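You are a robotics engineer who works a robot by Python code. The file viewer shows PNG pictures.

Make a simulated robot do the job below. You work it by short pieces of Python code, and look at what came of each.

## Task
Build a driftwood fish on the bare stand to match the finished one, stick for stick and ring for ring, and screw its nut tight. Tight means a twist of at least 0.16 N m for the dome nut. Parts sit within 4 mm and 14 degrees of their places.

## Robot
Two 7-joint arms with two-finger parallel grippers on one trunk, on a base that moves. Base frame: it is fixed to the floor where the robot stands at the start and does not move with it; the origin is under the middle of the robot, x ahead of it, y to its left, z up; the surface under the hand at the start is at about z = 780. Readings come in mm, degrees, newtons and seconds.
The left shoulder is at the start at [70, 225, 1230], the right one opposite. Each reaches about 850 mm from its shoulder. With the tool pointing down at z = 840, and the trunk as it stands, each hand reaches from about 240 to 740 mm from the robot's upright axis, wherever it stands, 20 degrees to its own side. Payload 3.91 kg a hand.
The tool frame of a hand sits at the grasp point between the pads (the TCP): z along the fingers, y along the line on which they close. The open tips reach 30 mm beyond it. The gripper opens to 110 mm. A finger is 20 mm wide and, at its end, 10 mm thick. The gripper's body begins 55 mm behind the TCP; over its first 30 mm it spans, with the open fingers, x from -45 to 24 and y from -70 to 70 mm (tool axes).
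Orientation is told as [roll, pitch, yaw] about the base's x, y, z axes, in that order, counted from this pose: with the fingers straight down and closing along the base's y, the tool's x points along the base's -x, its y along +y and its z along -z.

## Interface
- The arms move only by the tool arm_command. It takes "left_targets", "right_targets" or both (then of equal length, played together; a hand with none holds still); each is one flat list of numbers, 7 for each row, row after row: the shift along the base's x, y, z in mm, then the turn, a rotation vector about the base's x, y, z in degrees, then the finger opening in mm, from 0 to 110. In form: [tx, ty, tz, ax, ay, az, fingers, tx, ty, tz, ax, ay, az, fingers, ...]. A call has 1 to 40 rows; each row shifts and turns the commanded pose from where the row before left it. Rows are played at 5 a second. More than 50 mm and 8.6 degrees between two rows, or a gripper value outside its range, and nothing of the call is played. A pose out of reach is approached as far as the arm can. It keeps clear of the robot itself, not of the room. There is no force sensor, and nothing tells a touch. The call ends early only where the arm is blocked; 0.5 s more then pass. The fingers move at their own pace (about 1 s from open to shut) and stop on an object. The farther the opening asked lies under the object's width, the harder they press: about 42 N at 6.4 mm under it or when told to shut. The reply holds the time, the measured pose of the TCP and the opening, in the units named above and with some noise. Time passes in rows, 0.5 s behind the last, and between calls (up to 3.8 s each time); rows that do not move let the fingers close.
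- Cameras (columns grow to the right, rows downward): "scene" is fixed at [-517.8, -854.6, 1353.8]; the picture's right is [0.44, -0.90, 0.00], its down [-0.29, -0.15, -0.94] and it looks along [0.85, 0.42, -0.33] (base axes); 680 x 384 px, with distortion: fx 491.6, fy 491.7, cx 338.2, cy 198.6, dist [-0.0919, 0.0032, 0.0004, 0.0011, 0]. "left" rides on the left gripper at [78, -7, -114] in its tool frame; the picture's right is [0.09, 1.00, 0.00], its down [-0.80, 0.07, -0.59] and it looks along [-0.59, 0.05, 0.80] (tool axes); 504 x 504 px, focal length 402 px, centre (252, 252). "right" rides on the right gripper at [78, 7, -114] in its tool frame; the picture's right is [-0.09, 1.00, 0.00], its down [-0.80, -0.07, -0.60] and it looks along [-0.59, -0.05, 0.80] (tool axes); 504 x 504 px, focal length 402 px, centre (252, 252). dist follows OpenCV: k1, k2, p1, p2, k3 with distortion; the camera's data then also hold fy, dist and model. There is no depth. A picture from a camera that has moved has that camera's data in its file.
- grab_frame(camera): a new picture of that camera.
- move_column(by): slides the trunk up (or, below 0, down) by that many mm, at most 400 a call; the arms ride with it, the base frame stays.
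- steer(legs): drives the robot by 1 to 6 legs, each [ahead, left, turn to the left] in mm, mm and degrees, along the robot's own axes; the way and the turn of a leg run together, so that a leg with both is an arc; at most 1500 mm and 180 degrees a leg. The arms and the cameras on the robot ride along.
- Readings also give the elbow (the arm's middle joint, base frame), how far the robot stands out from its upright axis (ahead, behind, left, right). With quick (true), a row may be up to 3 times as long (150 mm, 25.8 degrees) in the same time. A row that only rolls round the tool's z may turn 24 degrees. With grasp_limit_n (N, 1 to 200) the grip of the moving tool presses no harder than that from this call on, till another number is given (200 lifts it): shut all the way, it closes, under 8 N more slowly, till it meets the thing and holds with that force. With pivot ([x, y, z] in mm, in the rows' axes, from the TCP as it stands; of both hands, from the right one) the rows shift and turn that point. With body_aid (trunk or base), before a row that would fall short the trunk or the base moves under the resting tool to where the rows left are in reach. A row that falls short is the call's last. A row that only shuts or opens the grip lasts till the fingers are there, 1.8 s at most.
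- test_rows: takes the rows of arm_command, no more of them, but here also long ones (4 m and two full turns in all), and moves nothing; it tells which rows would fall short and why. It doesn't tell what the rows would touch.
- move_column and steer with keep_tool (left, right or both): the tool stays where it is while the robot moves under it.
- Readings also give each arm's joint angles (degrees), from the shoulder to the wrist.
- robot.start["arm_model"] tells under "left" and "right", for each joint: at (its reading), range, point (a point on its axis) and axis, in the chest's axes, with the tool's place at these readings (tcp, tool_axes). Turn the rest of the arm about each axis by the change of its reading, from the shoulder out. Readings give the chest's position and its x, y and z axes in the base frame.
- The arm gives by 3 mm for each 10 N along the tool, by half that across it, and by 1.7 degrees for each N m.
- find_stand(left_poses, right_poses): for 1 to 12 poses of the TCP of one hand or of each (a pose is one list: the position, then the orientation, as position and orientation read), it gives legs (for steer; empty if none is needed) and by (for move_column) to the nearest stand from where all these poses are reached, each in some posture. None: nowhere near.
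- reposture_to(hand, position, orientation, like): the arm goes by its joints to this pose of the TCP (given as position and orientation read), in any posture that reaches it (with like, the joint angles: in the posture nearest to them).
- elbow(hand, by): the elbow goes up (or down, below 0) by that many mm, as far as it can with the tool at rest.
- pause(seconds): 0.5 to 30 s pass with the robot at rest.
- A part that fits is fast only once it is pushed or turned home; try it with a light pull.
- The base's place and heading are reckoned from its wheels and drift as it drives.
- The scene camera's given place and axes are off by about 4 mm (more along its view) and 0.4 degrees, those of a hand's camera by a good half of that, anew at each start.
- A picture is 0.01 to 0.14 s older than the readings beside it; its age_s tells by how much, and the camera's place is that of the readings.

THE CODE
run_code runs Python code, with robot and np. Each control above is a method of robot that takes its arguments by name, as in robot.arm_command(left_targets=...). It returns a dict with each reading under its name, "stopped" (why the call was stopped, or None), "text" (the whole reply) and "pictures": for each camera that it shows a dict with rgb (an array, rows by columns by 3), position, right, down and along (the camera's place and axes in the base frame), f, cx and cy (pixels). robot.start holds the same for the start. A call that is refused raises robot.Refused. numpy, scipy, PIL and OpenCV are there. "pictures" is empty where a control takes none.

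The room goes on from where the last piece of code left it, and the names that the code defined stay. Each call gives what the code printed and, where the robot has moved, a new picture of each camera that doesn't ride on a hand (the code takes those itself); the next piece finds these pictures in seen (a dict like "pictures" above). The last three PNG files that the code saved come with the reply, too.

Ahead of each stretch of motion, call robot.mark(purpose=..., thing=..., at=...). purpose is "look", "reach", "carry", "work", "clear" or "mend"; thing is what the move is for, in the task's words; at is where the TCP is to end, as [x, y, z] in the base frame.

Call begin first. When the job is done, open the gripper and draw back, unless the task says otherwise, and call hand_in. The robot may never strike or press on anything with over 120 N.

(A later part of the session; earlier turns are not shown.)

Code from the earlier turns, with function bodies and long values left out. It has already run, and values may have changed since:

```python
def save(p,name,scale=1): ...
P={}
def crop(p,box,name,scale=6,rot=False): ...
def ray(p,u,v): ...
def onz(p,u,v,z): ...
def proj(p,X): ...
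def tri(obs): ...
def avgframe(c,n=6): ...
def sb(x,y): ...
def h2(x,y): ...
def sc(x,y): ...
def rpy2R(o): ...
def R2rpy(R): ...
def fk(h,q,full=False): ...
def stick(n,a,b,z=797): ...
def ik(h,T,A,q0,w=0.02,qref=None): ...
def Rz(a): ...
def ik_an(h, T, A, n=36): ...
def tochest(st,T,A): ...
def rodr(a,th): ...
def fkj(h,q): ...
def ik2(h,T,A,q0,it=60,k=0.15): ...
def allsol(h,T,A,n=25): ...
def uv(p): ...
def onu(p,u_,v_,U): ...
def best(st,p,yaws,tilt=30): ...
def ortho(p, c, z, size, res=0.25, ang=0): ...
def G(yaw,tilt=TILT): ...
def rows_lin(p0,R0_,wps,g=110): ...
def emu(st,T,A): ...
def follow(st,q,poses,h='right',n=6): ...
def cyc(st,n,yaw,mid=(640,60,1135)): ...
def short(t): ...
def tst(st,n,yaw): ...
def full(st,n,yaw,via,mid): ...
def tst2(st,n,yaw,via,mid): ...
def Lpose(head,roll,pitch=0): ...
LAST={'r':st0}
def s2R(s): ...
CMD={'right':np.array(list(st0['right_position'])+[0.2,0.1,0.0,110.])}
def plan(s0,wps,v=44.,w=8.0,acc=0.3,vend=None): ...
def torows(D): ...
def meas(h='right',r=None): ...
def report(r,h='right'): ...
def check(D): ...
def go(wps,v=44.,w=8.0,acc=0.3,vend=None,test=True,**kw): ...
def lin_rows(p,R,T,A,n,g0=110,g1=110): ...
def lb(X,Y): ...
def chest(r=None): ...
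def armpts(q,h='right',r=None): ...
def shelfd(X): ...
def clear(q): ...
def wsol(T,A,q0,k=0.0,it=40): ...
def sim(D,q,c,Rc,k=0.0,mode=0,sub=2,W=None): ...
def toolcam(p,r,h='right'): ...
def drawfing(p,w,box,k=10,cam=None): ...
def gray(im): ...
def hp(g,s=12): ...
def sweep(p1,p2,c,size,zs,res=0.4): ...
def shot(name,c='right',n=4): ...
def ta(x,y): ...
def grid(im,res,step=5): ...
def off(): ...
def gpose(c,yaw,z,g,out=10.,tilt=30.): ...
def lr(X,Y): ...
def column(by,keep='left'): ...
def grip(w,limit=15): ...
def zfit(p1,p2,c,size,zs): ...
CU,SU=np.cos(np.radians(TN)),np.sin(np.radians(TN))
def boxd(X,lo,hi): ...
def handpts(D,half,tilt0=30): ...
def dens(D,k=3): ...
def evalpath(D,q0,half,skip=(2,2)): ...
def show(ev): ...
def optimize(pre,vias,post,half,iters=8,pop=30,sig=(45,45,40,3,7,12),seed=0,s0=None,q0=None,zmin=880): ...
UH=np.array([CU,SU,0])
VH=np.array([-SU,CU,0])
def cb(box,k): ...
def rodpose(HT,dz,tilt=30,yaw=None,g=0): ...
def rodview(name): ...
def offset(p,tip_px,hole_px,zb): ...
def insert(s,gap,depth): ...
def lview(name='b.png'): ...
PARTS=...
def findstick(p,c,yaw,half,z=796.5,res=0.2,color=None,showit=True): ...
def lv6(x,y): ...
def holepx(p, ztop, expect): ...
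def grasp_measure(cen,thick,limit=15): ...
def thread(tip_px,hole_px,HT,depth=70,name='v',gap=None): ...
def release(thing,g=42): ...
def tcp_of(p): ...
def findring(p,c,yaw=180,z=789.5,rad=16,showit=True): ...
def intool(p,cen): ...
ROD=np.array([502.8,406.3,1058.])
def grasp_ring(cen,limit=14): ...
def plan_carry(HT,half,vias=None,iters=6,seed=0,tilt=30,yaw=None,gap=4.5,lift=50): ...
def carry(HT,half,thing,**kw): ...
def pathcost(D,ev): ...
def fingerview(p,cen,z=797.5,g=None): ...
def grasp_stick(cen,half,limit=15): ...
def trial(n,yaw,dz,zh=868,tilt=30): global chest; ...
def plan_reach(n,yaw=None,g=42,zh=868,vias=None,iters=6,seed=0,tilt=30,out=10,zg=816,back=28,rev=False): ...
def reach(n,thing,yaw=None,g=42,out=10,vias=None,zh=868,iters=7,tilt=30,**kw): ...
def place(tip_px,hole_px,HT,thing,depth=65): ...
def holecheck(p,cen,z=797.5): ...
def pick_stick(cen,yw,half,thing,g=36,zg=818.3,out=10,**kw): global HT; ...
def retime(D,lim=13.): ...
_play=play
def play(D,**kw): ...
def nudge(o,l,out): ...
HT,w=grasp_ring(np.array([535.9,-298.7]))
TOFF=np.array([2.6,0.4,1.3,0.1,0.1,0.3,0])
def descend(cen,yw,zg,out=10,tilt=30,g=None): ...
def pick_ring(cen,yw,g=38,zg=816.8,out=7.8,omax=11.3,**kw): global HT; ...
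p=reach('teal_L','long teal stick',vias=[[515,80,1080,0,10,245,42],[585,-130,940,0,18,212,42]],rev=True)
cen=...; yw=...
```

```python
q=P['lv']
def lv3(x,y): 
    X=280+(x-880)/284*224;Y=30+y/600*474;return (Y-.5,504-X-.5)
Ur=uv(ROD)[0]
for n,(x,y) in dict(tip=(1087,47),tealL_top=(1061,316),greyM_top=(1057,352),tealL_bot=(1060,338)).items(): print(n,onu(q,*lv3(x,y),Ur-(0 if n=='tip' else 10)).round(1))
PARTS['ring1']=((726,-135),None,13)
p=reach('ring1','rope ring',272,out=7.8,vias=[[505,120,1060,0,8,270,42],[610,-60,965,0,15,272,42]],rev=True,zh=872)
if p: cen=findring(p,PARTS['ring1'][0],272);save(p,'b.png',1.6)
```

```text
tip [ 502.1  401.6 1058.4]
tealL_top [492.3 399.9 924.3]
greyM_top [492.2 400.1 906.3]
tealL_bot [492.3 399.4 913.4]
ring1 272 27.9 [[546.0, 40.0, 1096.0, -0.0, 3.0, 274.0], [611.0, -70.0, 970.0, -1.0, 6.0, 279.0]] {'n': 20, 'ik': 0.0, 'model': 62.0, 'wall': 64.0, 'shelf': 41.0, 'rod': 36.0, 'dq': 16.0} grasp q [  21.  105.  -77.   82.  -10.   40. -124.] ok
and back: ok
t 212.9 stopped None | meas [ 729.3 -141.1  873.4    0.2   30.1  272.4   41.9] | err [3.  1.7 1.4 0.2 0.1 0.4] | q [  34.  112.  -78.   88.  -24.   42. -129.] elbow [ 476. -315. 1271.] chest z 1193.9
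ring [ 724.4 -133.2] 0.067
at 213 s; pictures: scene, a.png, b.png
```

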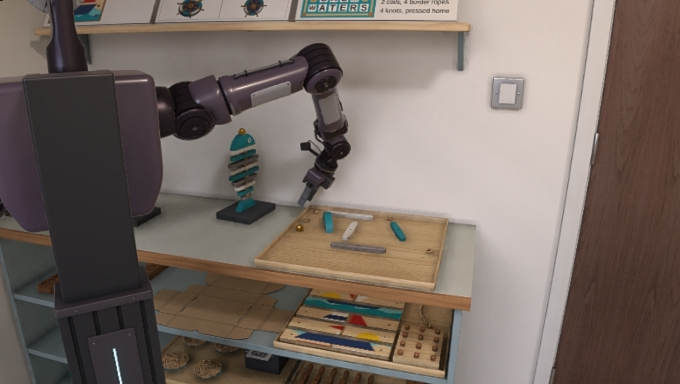

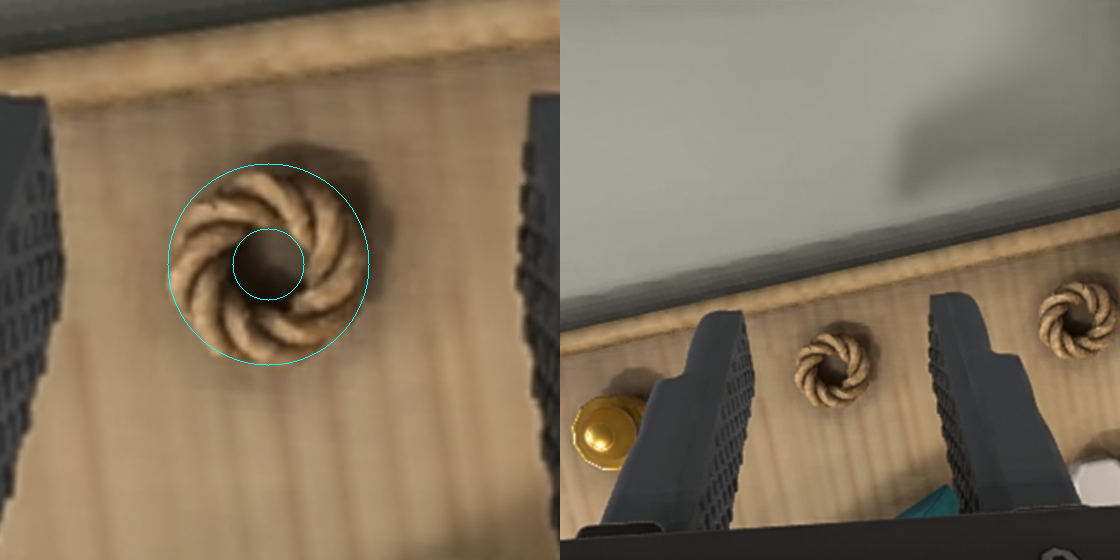

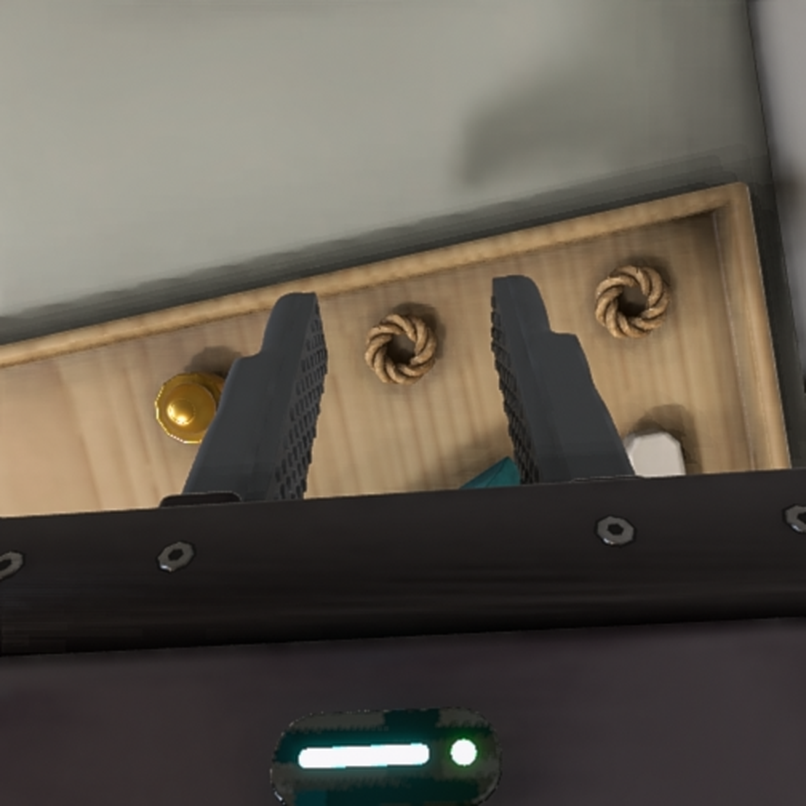

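```python
ph=P['h'];f16=lambda x,y:(x/1.6-.5,y/1.6-.5)
r0=findring(ph,(803,-121),showit=False);PARTS['ring0']=(tuple(r0),None,13)
print('ring0 uv',uv(r0).round(1),'ring1',uv(cen).round(1),'wall',[uv(onz(ph,*f16(*q),781)).round(1) for q in [(748,20),(768,150)]],'back rim in',uv(onz(ph,*f16(735,330),785.3)).round(1),'left rim in',uv(onz(ph,*f16(620,235),785.3)).round(1),'nut',onz(ph,*f16(190,407),798).round(1))
pick_ring(cen,278,g=37,zg=816.6,out=8.3,lift=50,vias=[[590,-60,965,0,14,275,0],[500,130,1065,0,12,272,0]])
```

```text
ring [ 802.9 -119.3] 0.066
ring0 uv [ 767.7 -263.6] ring1 [ 688.  -262.9] wall [array([ 823.5, -182.3]), array([ 823.3, -224.8])] back rim in [ 800.9 -281.7] left rim in [ 768.8 -241.7] nut [ 652.7 -150.3  798. ]
t 214.7 stopped None | meas [ 725.2 -141.3  817.2   -0.4   30.1  277.5   38.6] | err [ 2.2  0.5  1.9 -0.3  0.2 -0.2] | q [  30.  104.  -80.   81.  -20.   43. -135.] elbow [ 498. -298. 1242.] chest z 1193.9
ring [ 725.4 -134.9] 0.06
outboard 5.6 lateral -0.5 z 817.6/817.2
t 216.4 stopped None | meas [ 724.9 -141.1  817.3   -0.1   30.1  277.7   23.5] | err [1.9 0.7 2.  0.  0.2 0. ] | q [  30.  104.  -80.   81.  -20.   42. -134.] elbow [ 500. -299. 1245.] chest z 1193.9
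ring [ 725.4 -135.4] 0.05
width 23.5 HT [-12.2   0.   30.3]
26.6 [[641.0, -90.0, 955.0, -2.0, 12.0, 276.0, 0.0], [508.0, 110.0, 1071.0, -3.0, 15.0, 277.0, 0.0]] {'n': 23, 'ik': 0.0, 'model': 46.0, 'left': 99.0, 'wall': 65.0, 'shelf': 30.0, 'rod': 26.0, 'mar': 0.0, 'mar5': 26.0, 'dq': 14.0, 'low': 773.0, 'qend': [-53.0, 147.0, 57.0, 87.0, -47.0, 25.0, -71.0]} ok
last rows [[-1.2, -16.4, 14.0], [-0.2, -2.1, 12.2], [0.0, 0.0, 4.3], [0.0, 0.0, 0.0]]
t 222.1 stopped None | meas [ 503.1  401.1 1094.3   -0.1   30.   279.8   23.5] | err [2.6 0.2 1.  0.  0.1 0.2] | q [-52. 146.  56.  89. -47.  25. -71.] elbow [ 516.  -30. 1344.] chest z 1194.6
picture pose err [1.9 0.6 1.3]
at 222 s; pictures: scene, a.png
```

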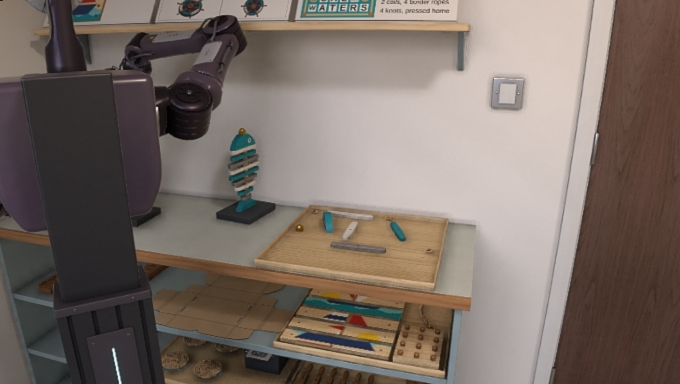

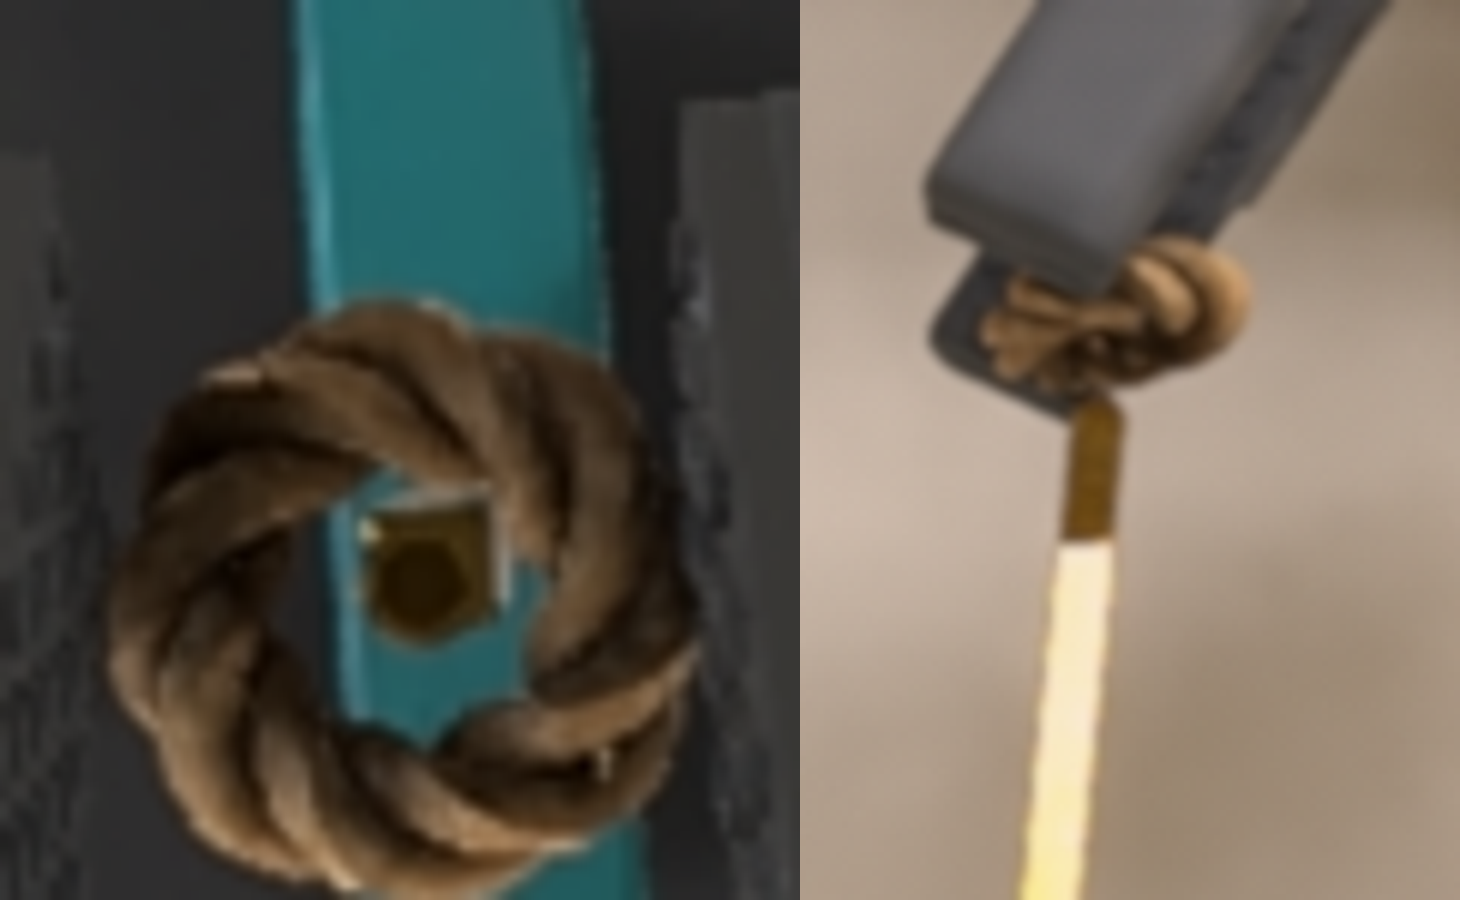

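```python
place((420,582),(408,600),HT,'rope ring')
```

```text
tip [ 501.7  406.2 1057. ] corr [ 0.2  0.5 -0. ] gap 4.0
t 224.9 stopped None | meas [ 502.7  403.4 1026.5   -0.2   29.9  279.8   23. ] | err [ 2.   2.   2.1 -0.1  0.   0.2] | q [-58. 146.  53.  90. -41.  19. -71.] elbow [ 524.  -20. 1319.] chest z 1194.6
t 225.7 stopped None | meas [ 502.9  403.2 1026.8   -0.2   29.9  279.7   42. ] | err [ 2.2  1.8  2.4 -0.1  0.   0.1] | q [-58. 146.  53.  90. -41.  19. -71.] elbow [ 524.  -20. 1319.] chest z 1194.7
at 226 s; pictures: scene, a.png
```

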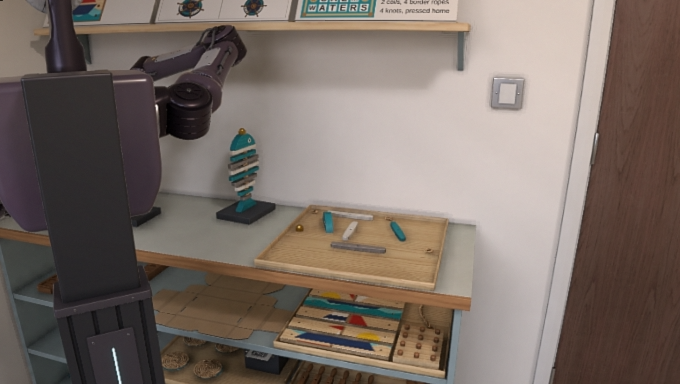

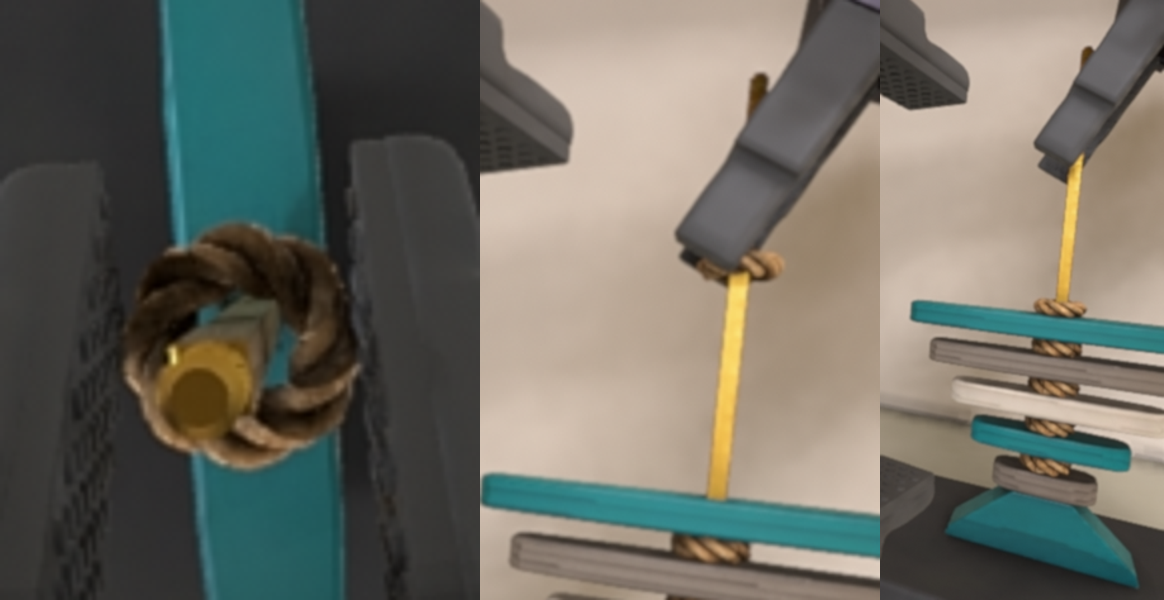

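```python
HANDPTS=np.array([[x,y,z] for x in (-16,24) for y in (-58,0,58) for z in (-55,-100)]+[[-45,-17,-55],[-45,17,-55],[-45,0,-85],[98,7,-114],[78,7,-95],[90,7,-135]]+[[x,y,30] for x in (-10,10) for y in (-35,35)]+[[0,0,-150]],float)
def wpose(c,yw,z,g):
    s=gpose(c,yw,z,g);s[3]=3;s[5]+=1.5;s[:3]-=1.4*UH;return s
s=CMD['right'].copy();pre=[s+np.r_[-32*VH+[0,0,6],0,0,0,0]]
hov=wpose((818,-243),279.3,868+35,42)-TOFF
b=optimize(pre,[[540,60,1095,0,8,272,42],[680,-130,985,2,18,274,42]],[hov],0,iters=7,zmin=920)
D=b[2];D[:,6]=42;print(b[1].round(),show(b[3]),check(D))
H=handpts(D,0);print('wall clearance',(823-(H[...,0]*CU+H[...,1]*SU).max()).round(1))
c,Rc=chest();Q,E=sim(plan(D[-1]-[0,0,35,0,0,0,0],[D[-1]-[0,0,86,0,0,0,0]],v=14),b[3]['qend'],c-[0,0,35],Rc,0.1,1);print(Q[-1].round(),E.max())
p_=fkj('right',Q[-1])[3]@Rc.T+c-[0,0,35];print([(uv(x).round().tolist(),x[2].round()) for x in p_[3:]])
print(check(np.vstack([D,plan(D[-1],[D[-1]-[0,0,52,0,0,0,0]],v=14)[1:]])))
```

```text
[[ 529.   14. 1091.   -1.    5.  293.   42.]
 [ 690. -129.  945.   -2.   15.  287.   42.]] {'n': 23, 'ik': 0.0, 'model': 76.0, 'left': 84.0, 'wall': 9.0, 'shelf': 38.0, 'rod': 42.0, 'mar': 0.0, 'mar5': 0.0, 'dq': 16.0, 'low': 860.0, 'qend': [-4.0, 99.0, -48.0, 44.0, -33.0, 70.0, -152.0]} ok
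wall clearance 12.1
[ -23.   95.  -41.   42.   -3.   70. -129.] 0.08666767059052227
[([467.0, -358.0], np.float64(1164.0)), ([690.0, -465.0], np.float64(1023.0)), ([746.0, -492.0], np.float64(980.0)), ([749.0, -465.0], np.float64(933.0))]
ok
at 226 s; pictures: scene
```

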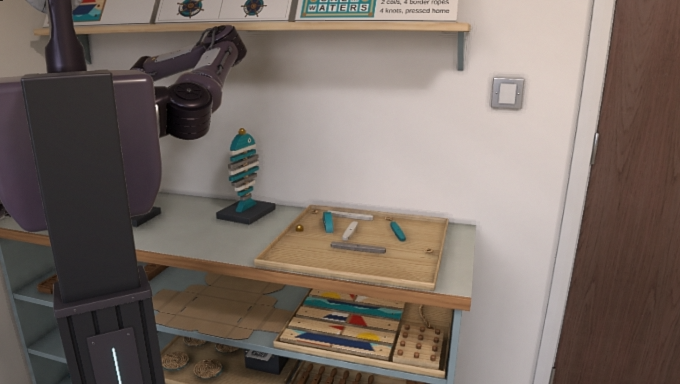

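```python
robot.mark(purpose='reach',thing='long white stick',at=[818.,-253.,818.])
play(D);column(-35);p=shot('h')
cen,yw=findstick(p,(818,-243),279.3,77,z=797.5)
print('stick u',uv(cen).round(1));save(p,'b.png',1.5)
```

```text
t 231.6 stopped None | meas [ 817.1 -250.6  903.5    2.9   29.9  281.1   42. ] | err [1.5 2.9 1.8 0.  0.  0.6] | q [   1.  100.  -53.   46.  -32.   70. -152.] elbow [ 520. -276. 1233.] chest z 1192.2
t 232.8 stopped None | meas [ 818.1 -250.9  868.3    2.9   29.9  281.1   42. ] | err [2.5 2.6 1.6 0.  0.  0.6] | q [   2.  100.  -55.   47.  -28.   70. -148.] elbow [ 518. -276. 1200.] chest z 1161.3
left [341.1, 426.7, 938.6] [-90.0, 0.3, 85.9]
hole [ 817.9 -241.5] yaw 278.8 mid-line off 0.3 width 22.4 60
stick u [ 760.2 -386.5]
at 233 s; pictures: scene, a.png, b.png
```

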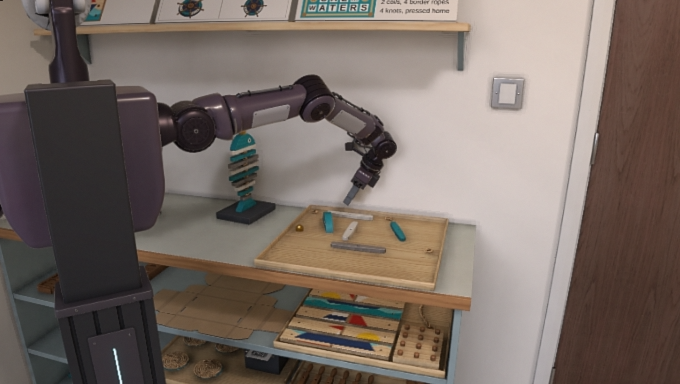

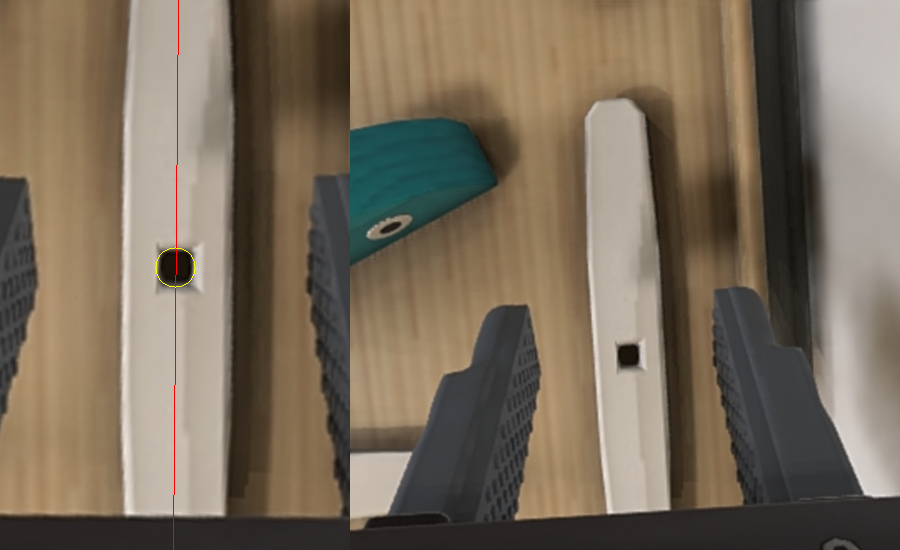

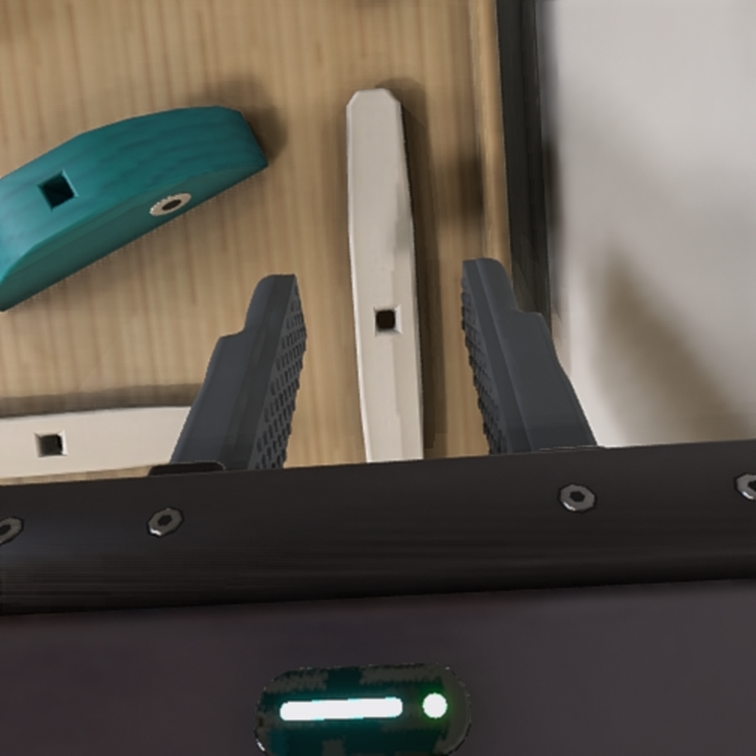

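```python
tg=wpose(cen,yw,818.8,37)-TOFF-[0,1.2,0,0,0,0,0]
w=tg.copy();w[2]+=22
D=plan(CMD['right'],[w,tg],v=20,acc=0.5,vend=0.25);D[1:,6]=37;c=check(D);print(c)
if c=='ok':
    play(D);p=shot('g');c2,sc_=holecheck(p,cen);o,l=intool(p,c2);print(c2,sc_)
    if sc_<-0.3 and abs(o-10)<4.5 and abs(l-1.4)<4 and abs(meas()[2]-818.8)<2.8:
        HT,w=grasp_stick(c2,77);HT[1]=0
        if 19<w<24: carry(HT,77,'long white stick',lift=65,vias=[[680,-140,965,0,16,278,0],[505,90,1075,0,10,275,0]],iters=8)
    else: save(p,'a.png',1.5)
```

```text
ok
t 234.8 stopped None | meas [ 817.5 -249.7  817.9    3.    30.2  280.1   39.4] | err [2.1 3.5 0.4 0.1 0.3 0.1] | q [ -12.   95.  -45.   43.  -18.   68. -141.] elbow [ 523. -273. 1167.] chest z 1161.2
outboard 8.4 lateral 2.0 z 818.1/817.9
[ 820.65872904 -240.69964158] -1.213387
t 236.7 stopped None | meas [ 818.6 -251.5  819.1    2.7   30.1  280.3   21.8] | err [ 3.2  1.7  1.6 -0.2  0.2  0.3] | q [ -15.   95.  -43.   43.  -16.   69. -140.] elbow [ 526. -269. 1168.] chest z 1161.3
width 21.8 HT [-10.3  -1.8  33.6] contrast -1.17
28.3 [[737.0, -167.0, 930.0, -1.0, 24.0, 283.0, 0.0], [511.0, 93.0, 1061.0, -2.0, 13.0, 277.0, 0.0]] {'n': 26, 'ik': 0.0, 'model': 50.0, 'left': 100.0, 'wall': 9.0, 'shelf': 33.0, 'rod': 13.0, 'mar': 0.0, 'mar5': 30.0, 'dq': 13.0, 'low': 775.0, 'qend': [-51.0, 147.0, 60.0, 85.0, -52.0, 28.0, -73.0]} ok
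last rows [[-1.2, -16.5, 14.0], [-0.2, -2.2, 12.2], [0.0, 0.0, 4.5], [0.0, 0.0, 0.0]]
t 242.4 stopped None | meas [ 501.3  400.6 1096.7   -0.4   29.8  279.7   21.8] | err [ 0.3  3.   1.4 -0.3 -0.1  0.1] | q [-50. 146.  60.  86. -52.  28. -72.] elbow [ 511.  -31. 1318.] chest z 1160.4
picture pose err [0.6 4.9 2.2]
at 242 s; pictures: scene, a.png
```

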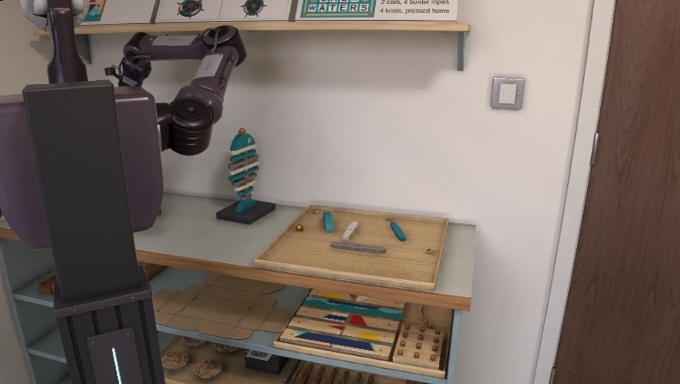

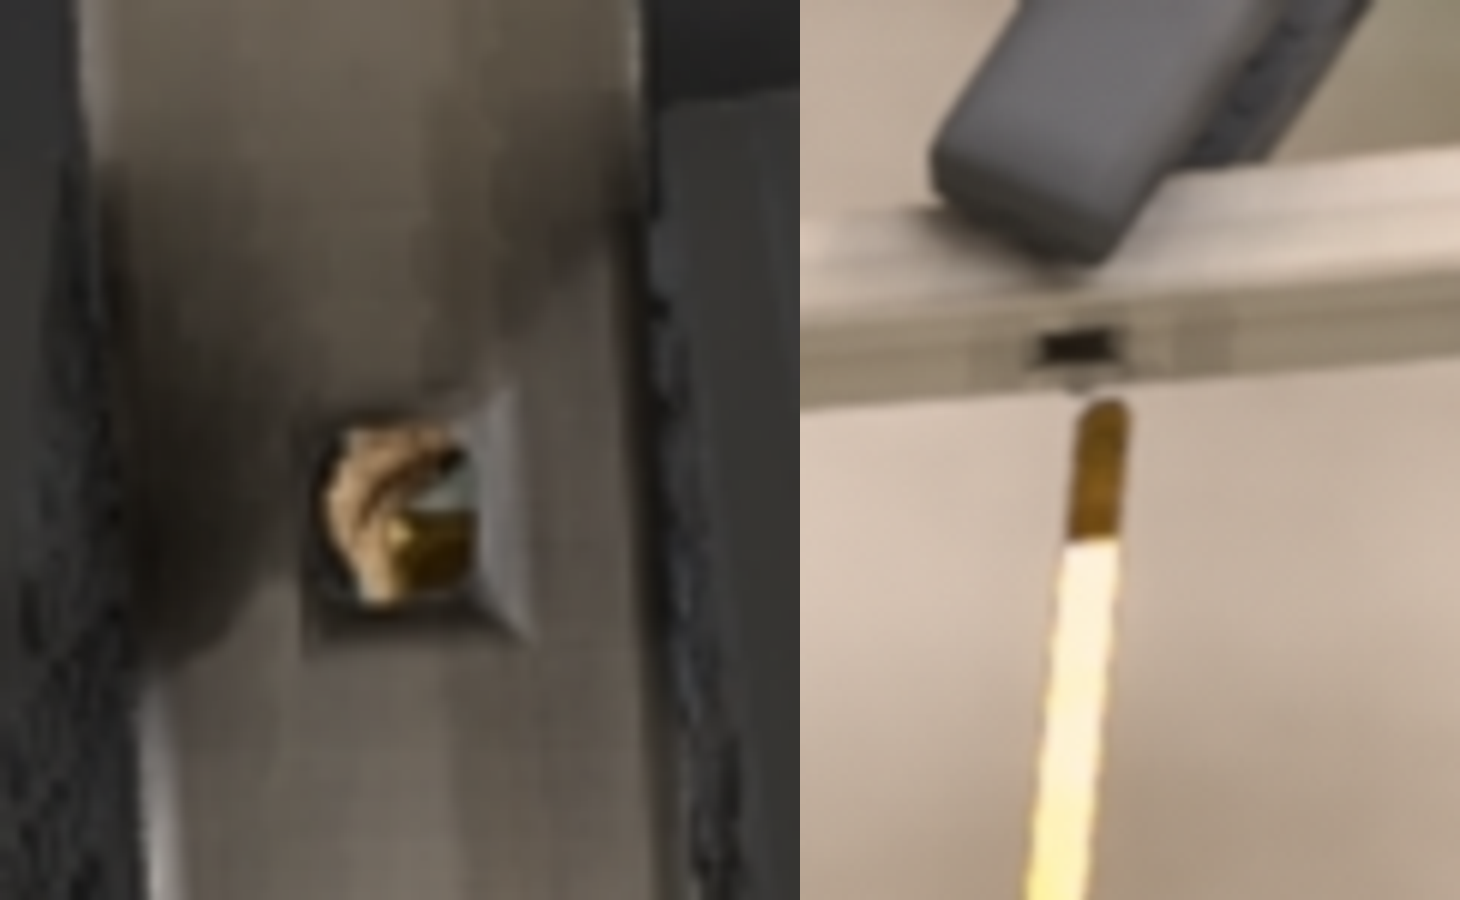

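```python
def correct(tip_px,hole_px,HT,dz):
    m=meas();zb=(m[:3]+s2R(m)@HT)[2]
    a,d=offset(P['v'],tip_px,hole_px,zb+2);print('tip',a.round(1),'corr',d.round(1),'gap',round(zb-ROD[2],1))
    s=CMD['right'].copy();s[:3]+=d;s1=s.copy();s1[2]-=dz*0.3;s[2]-=dz
    _play(np.array([CMD['right'],s1,s]));p,q=rodview('v');print('picture pose err',(tcp_of(p)-CMD['right'][:3]).round(1))
correct((442,572),(400,513),HT,3)
```

```text
tip [ 501.8  407.7 1057. ] corr [ 1.8 -2.6 -0. ] gap 4.4
t 243.8 stopped None | meas [ 504.9  397.6 1093.8   -0.4   29.8  279.7   21.8] | err [ 2.   2.6  1.5 -0.3 -0.1  0.1] | q [-50. 146.  60.  87. -52.  28. -73.] elbow [ 516.  -31. 1318.] chest z 1160.4
picture pose err [3.2 3.1 1.4]
at 244 s; pictures: scene, a.png
```

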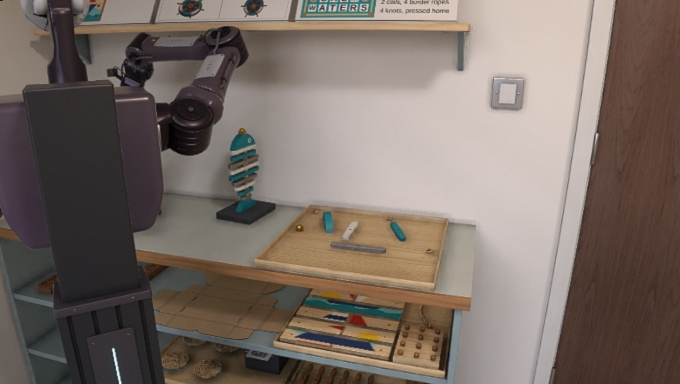

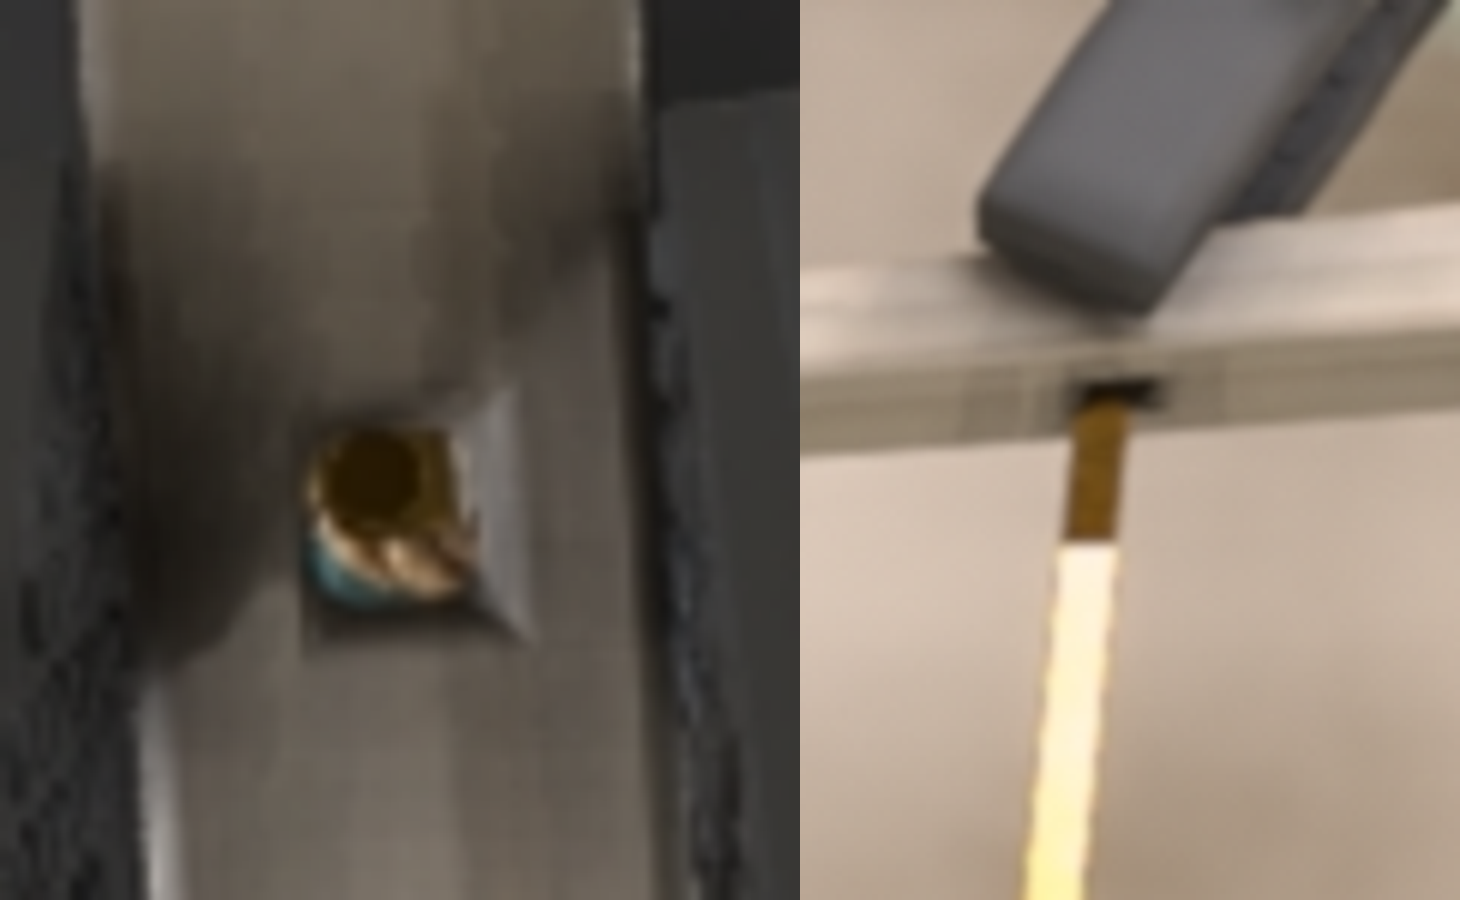

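```python
place((375,477),(396,515),HT,'long white stick')
```

```text
tip [ 502.9  407.2 1057. ] corr [-1.3  1.4 -0. ] gap 1.5
t 246.3 stopped None | meas [ 502.8  396.7 1027.    -0.4   29.8  279.7   21.8] | err [ 1.2  0.2  1.2 -0.3 -0.1  0.1] | q [-57. 144.  58.  90. -47.  20. -73.] elbow [ 528.  -28. 1289.] chest z 1160.7
t 247.1 stopped None | meas [ 502.7  397.  1027.     0.3   30.   280.1   41.9] | err [1.1 0.5 1.2 0.4 0.1 0.5] | q [-57. 144.  58.  90. -46.  20. -73.] elbow [ 528.  -26. 1291.] chest z 1160.7
at 247 s; pictures: scene, a.png
```

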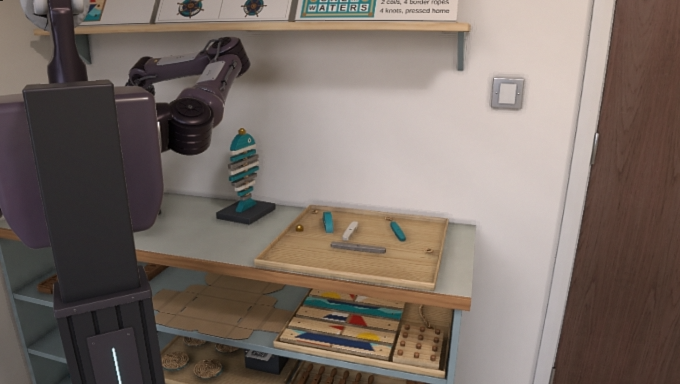

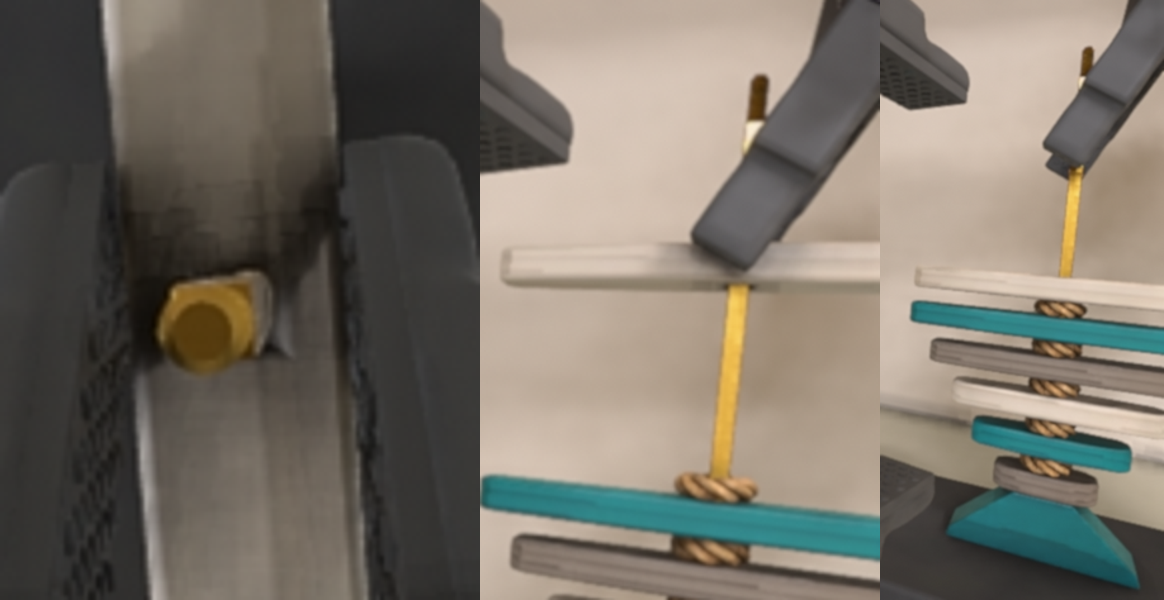

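```python
def rpose(c,yw,z,g,roll,out):
    s=gpose(c,yw,z,g,out);s[3]=roll;s[5]+=roll*0.5;s[:3]-=Rz(yw)@[0,30*np.sin(np.radians(roll)),0];return s
s=CMD['right'].copy();pre=[s+np.r_[-30*VH+[0,0,6],0,0,0,0]]
hov=rpose(PARTS['ring0'][0],273,868,42,5,8.5)-TOFF
b=optimize(pre,[[540,60,1095,0,8,272,42],[670,-90,975,2,16,272,42]],[hov],0,iters=7,zmin=920)
D=b[2];D[:,6]=42;c=check(np.vstack([D,plan(D[-1],[D[-1]-[0,0,52,0,0,0,0]],v=14)[1:]]));print(b[1].round(),show(b[3]),c)
H=handpts(D+TOFF,0);wc=(823-(H[...,0]*CU+H[...,1]*SU).max());print('wall clearance',wc.round(1))
if c=='ok' and wc>7 and b[3]['model']>35 and b[3]['shelf']>20:
    robot.mark(purpose='reach',thing='rope ring',at=[float(x) for x in hov[:2]]+[817.])
    D[-1]=hov;play(plan(CMD['right'],pre+list(b[1])+[hov],vend=0.15));p=shot('h');cen=findring(p,PARTS['ring0'][0],273);print(uv(cen))
```

```text
[[ 538.   92. 1128.    2.   10.  264.   42.]
 [ 621.  -51.  988.   -3.    9.  254.   42.]] {'n': 21, 'ik': 0.0, 'model': 52.0, 'left': 85.0, 'wall': 7.0, 'shelf': 33.0, 'rod': 37.0, 'mar': 0.0, 'mar5': 0.0, 'dq': 15.0, 'low': 825.0, 'qend': [28.0, 103.0, -62.0, 72.0, -37.0, 44.0, -138.0]} ok
wall clearance 7.0
at 247 s; pictures: scene
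```

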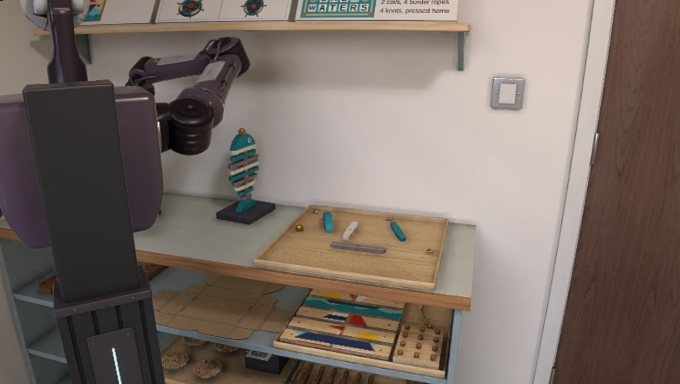

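```python
hov=rpose(PARTS['ring0'][0],272,868,42,6,8.5)-TOFF;hov[:3]-=8*UH
D=plan(CMD['right'],pre+list(b[1])+[hov],vend=0.2);D[:,6]=42;ev=evalpath(D,LAST['r']['right_joint angles'],0);c=check(np.vstack([D,plan(D[-1],[D[-1]+np.r_[8*UH-[0,0,52],0,0,0,0]],v=14)[1:]]));print(show(ev),c)
if c=='ok' and ev['wall']>10 and ev['model']>35 and ev['shelf']>20:
    robot.mark(purpose='reach',thing='rope ring',at=[float(x) for x in hov[:2]]+[817.])
    play(D);p=shot('h');cen=findring(p,PARTS['ring0'][0],272);print(uv(cen))
```

```text
{'n': 22, 'ik': 0.0, 'model': 52.0, 'left': 85.0, 'wall': 16.0, 'shelf': 33.0, 'rod': 36.0, 'mar': 0.0, 'mar5': 0.0, 'dq': 14.0, 'low': 825.0, 'qend': [31.0, 106.0, -67.0, 76.0, -33.0, 42.0, -135.0]} ok
t 252.7 stopped None | meas [ 792.5 -127.2  867.2    6.    29.9  275.    41.9] | err [2.9 2.6 0.5 0.1 0.  0.3] | q [  28.  107.  -65.   77.  -30.   43. -133.] elbow [ 492. -297. 1227.] chest z 1159.0
ring [ 802.1 -120.8] 0.065
[ 766.6028387  -264.96970922]
at 253 s; pictures: scene, a.png
```

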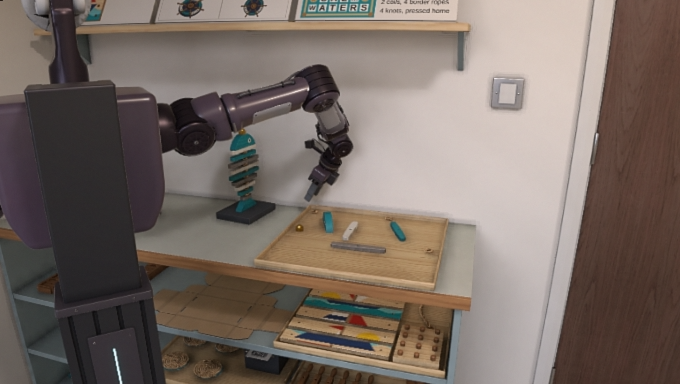

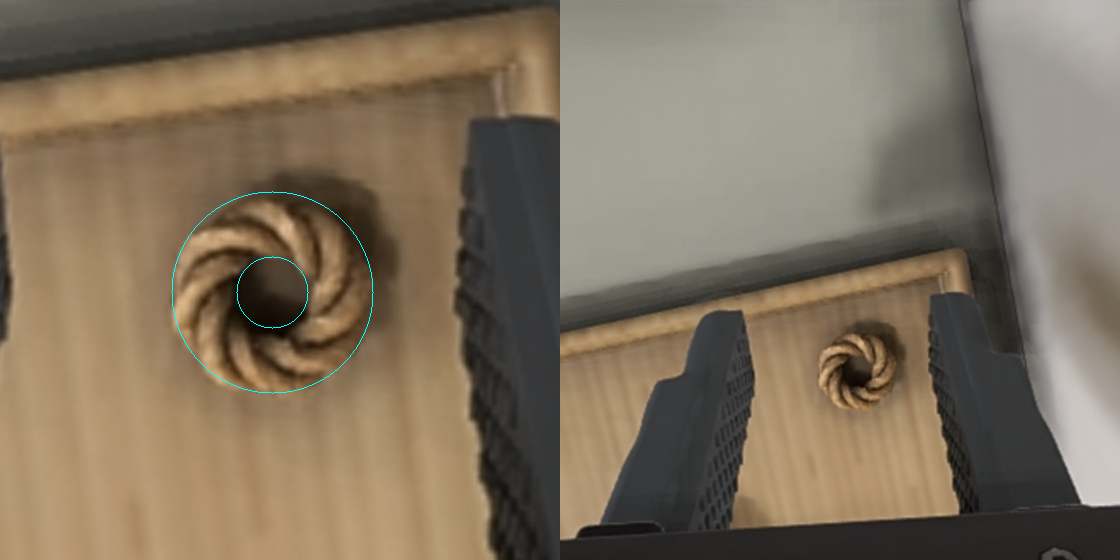

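```python
tg=rpose(cen,273,818,34,6,8.8)-TOFF-[0,1.2,0,0,0,0,0]
w=tg.copy();w[2]+=24;w[:3]-=1.5*UH
D=plan(CMD['right'],[w,tg],v=17,acc=0.5,vend=0.25);D[1:,6]=34;c=check(D);print(c)
if c=='ok':
    play(D);p=shot('g');c2=findring(p,cen,273,rad=8);o,l=intool(p,c2)
    if 4.8<o<11.3 and abs(l-3)<3.5 and 815<meas()[2]<819.6 and np.linalg.norm(c2-cen)<3.5:
        HT,w=grasp_ring(c2)
        if 21.5<w<26.5: carry(HT,13,'rope ring',lift=55,vias=[[650,-70,975,0,16,275,0],[505,110,1075,0,10,275,0]],iters=8)
```

```text
ok
t 254.7 stopped None | meas [ 797.6 -131.4  817.7    5.7   30.1  275.8   33.9] | err [ 0.8 -0.   1.  -0.2  0.2  0.1] | q [  24.  100.  -66.   70.  -26.   43. -135.] elbow [ 509. -289. 1198.] chest z 1160.5
ring [ 803.4 -121.9] 0.062
outboard 7.6 lateral 5.2 z 819.0/817.7
t 255.8 stopped None | meas [ 799.6 -131.3  819.3    5.6   30.1  275.9   24.9] | err [ 2.8  0.1  2.6 -0.3  0.2  0.2] | q [  24.  100.  -65.   70.  -27.   43. -135.] elbow [ 509. -287. 1193.] chest z 1160.5
ring [ 801.8 -122.5] 0.056
width 24.9 HT [-10.   -0.6  33.1]
26.0 [[631.0, -63.0, 961.0, -2.0, 16.0, 278.0, 0.0], [523.0, 74.0, 1059.0, 3.0, 22.0, 266.0, 0.0]] {'n': 24, 'ik': 0.0, 'model': 45.0, 'left': 101.0, 'wall': 9.0, 'shelf': 33.0, 'rod': 29.0, 'mar': 0.0, 'mar5': 30.0, 'dq': 14.0, 'low': 775.0, 'qend': [-51.0, 147.0, 59.0, 85.0, -51.0, 28.0, -73.0]} ok
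last rows [[-1.2, -16.4, 14.0], [-0.2, -2.1, 12.2], [0.0, 0.0, 4.4], [0.0, 0.0, 0.0]]
t 261.5 stopped None | meas [ 503.4  399.3 1095.    -0.2   29.9  279.7   24.9] | err [ 1.7  1.6  0.4 -0.1  0.   0.1] | q [-50. 146.  59.  86. -52.  28. -72.] elbow [ 516.  -30. 1318.] chest z 1159.2
picture pose err [2.  2.2 0.3]
at 262 s; pictures: scene, a.png
```

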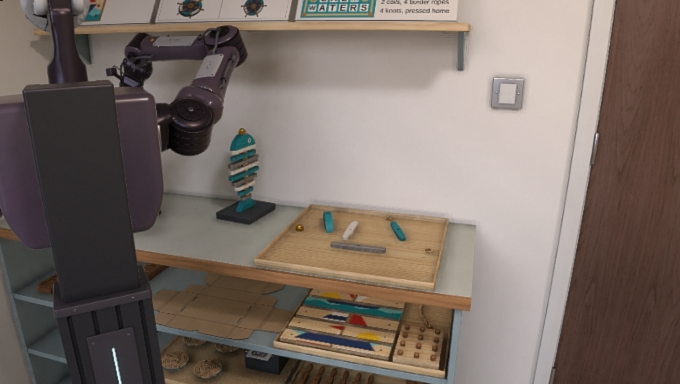

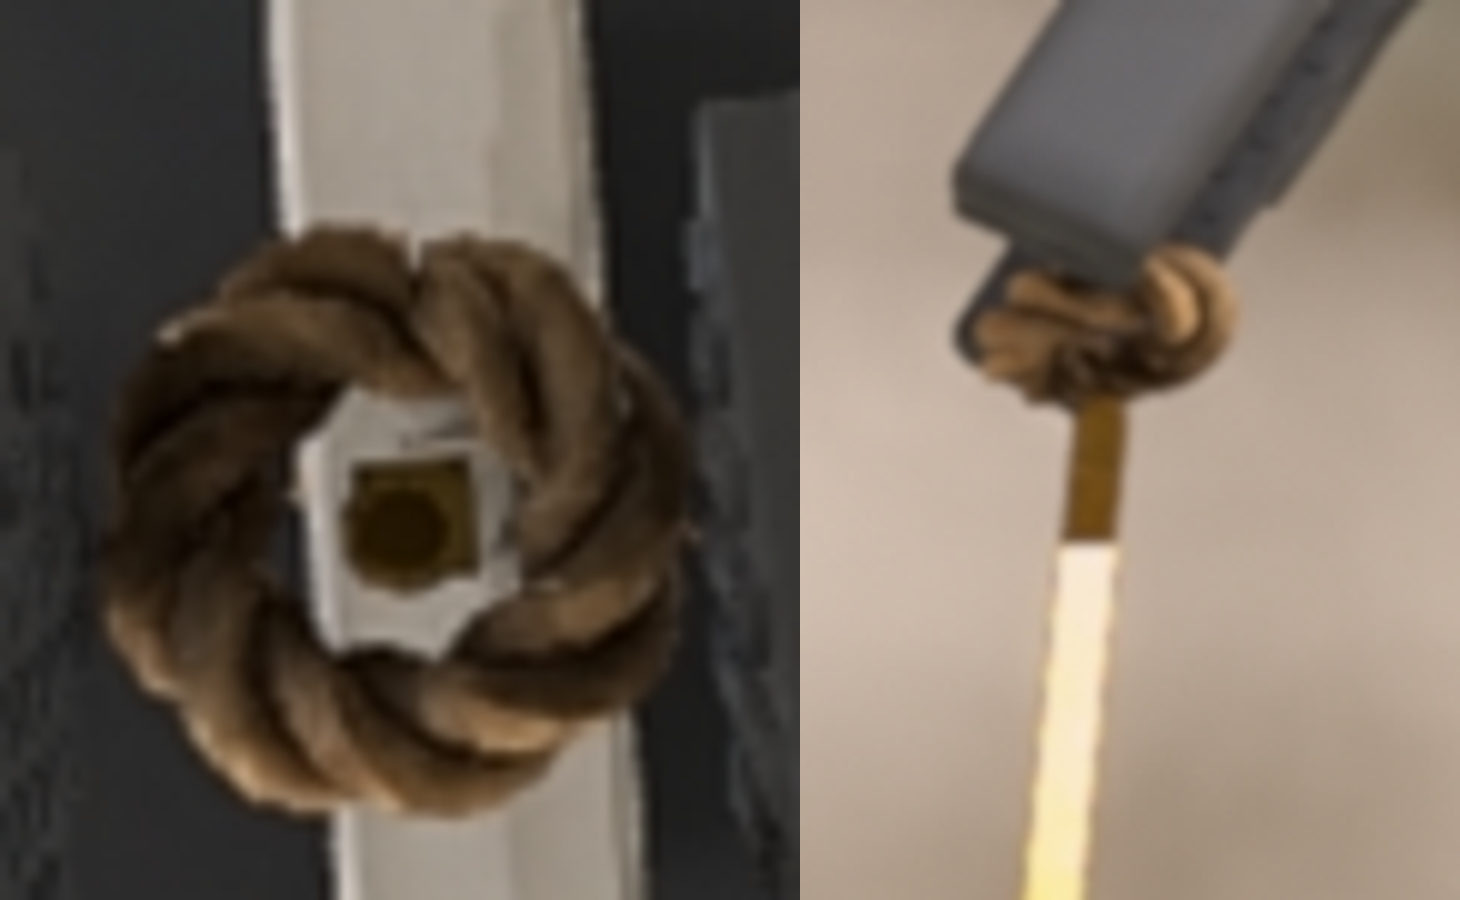

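```python
place((402,528),(398,526),HT,'rope ring',depth=75)
```

```text
tip [ 501.9  407.  1057. ] corr [-0.1 -0.2 -0. ] gap 3.4
t 264.0 stopped None | meas [ 503.   399.8 1018.2    0.3   30.1  280.1   23. ] | err [1.4 2.3 2.  0.4 0.2 0.5] | q [-57. 144.  58.  91. -46.  19. -72.] elbow [ 525.  -25. 1289.] chest z 1159.4
t 265.0 stopped None | meas [ 503.1  399.6 1018.4    0.3   29.9  280.    42.4] | err [1.5 2.1 2.2 0.4 0.  0.4] | q [-57. 144.  58.  91. -46.  19. -72.] elbow [ 525.  -25. 1289.] chest z 1159.4
at 265 s; pictures: scene, a.png
```

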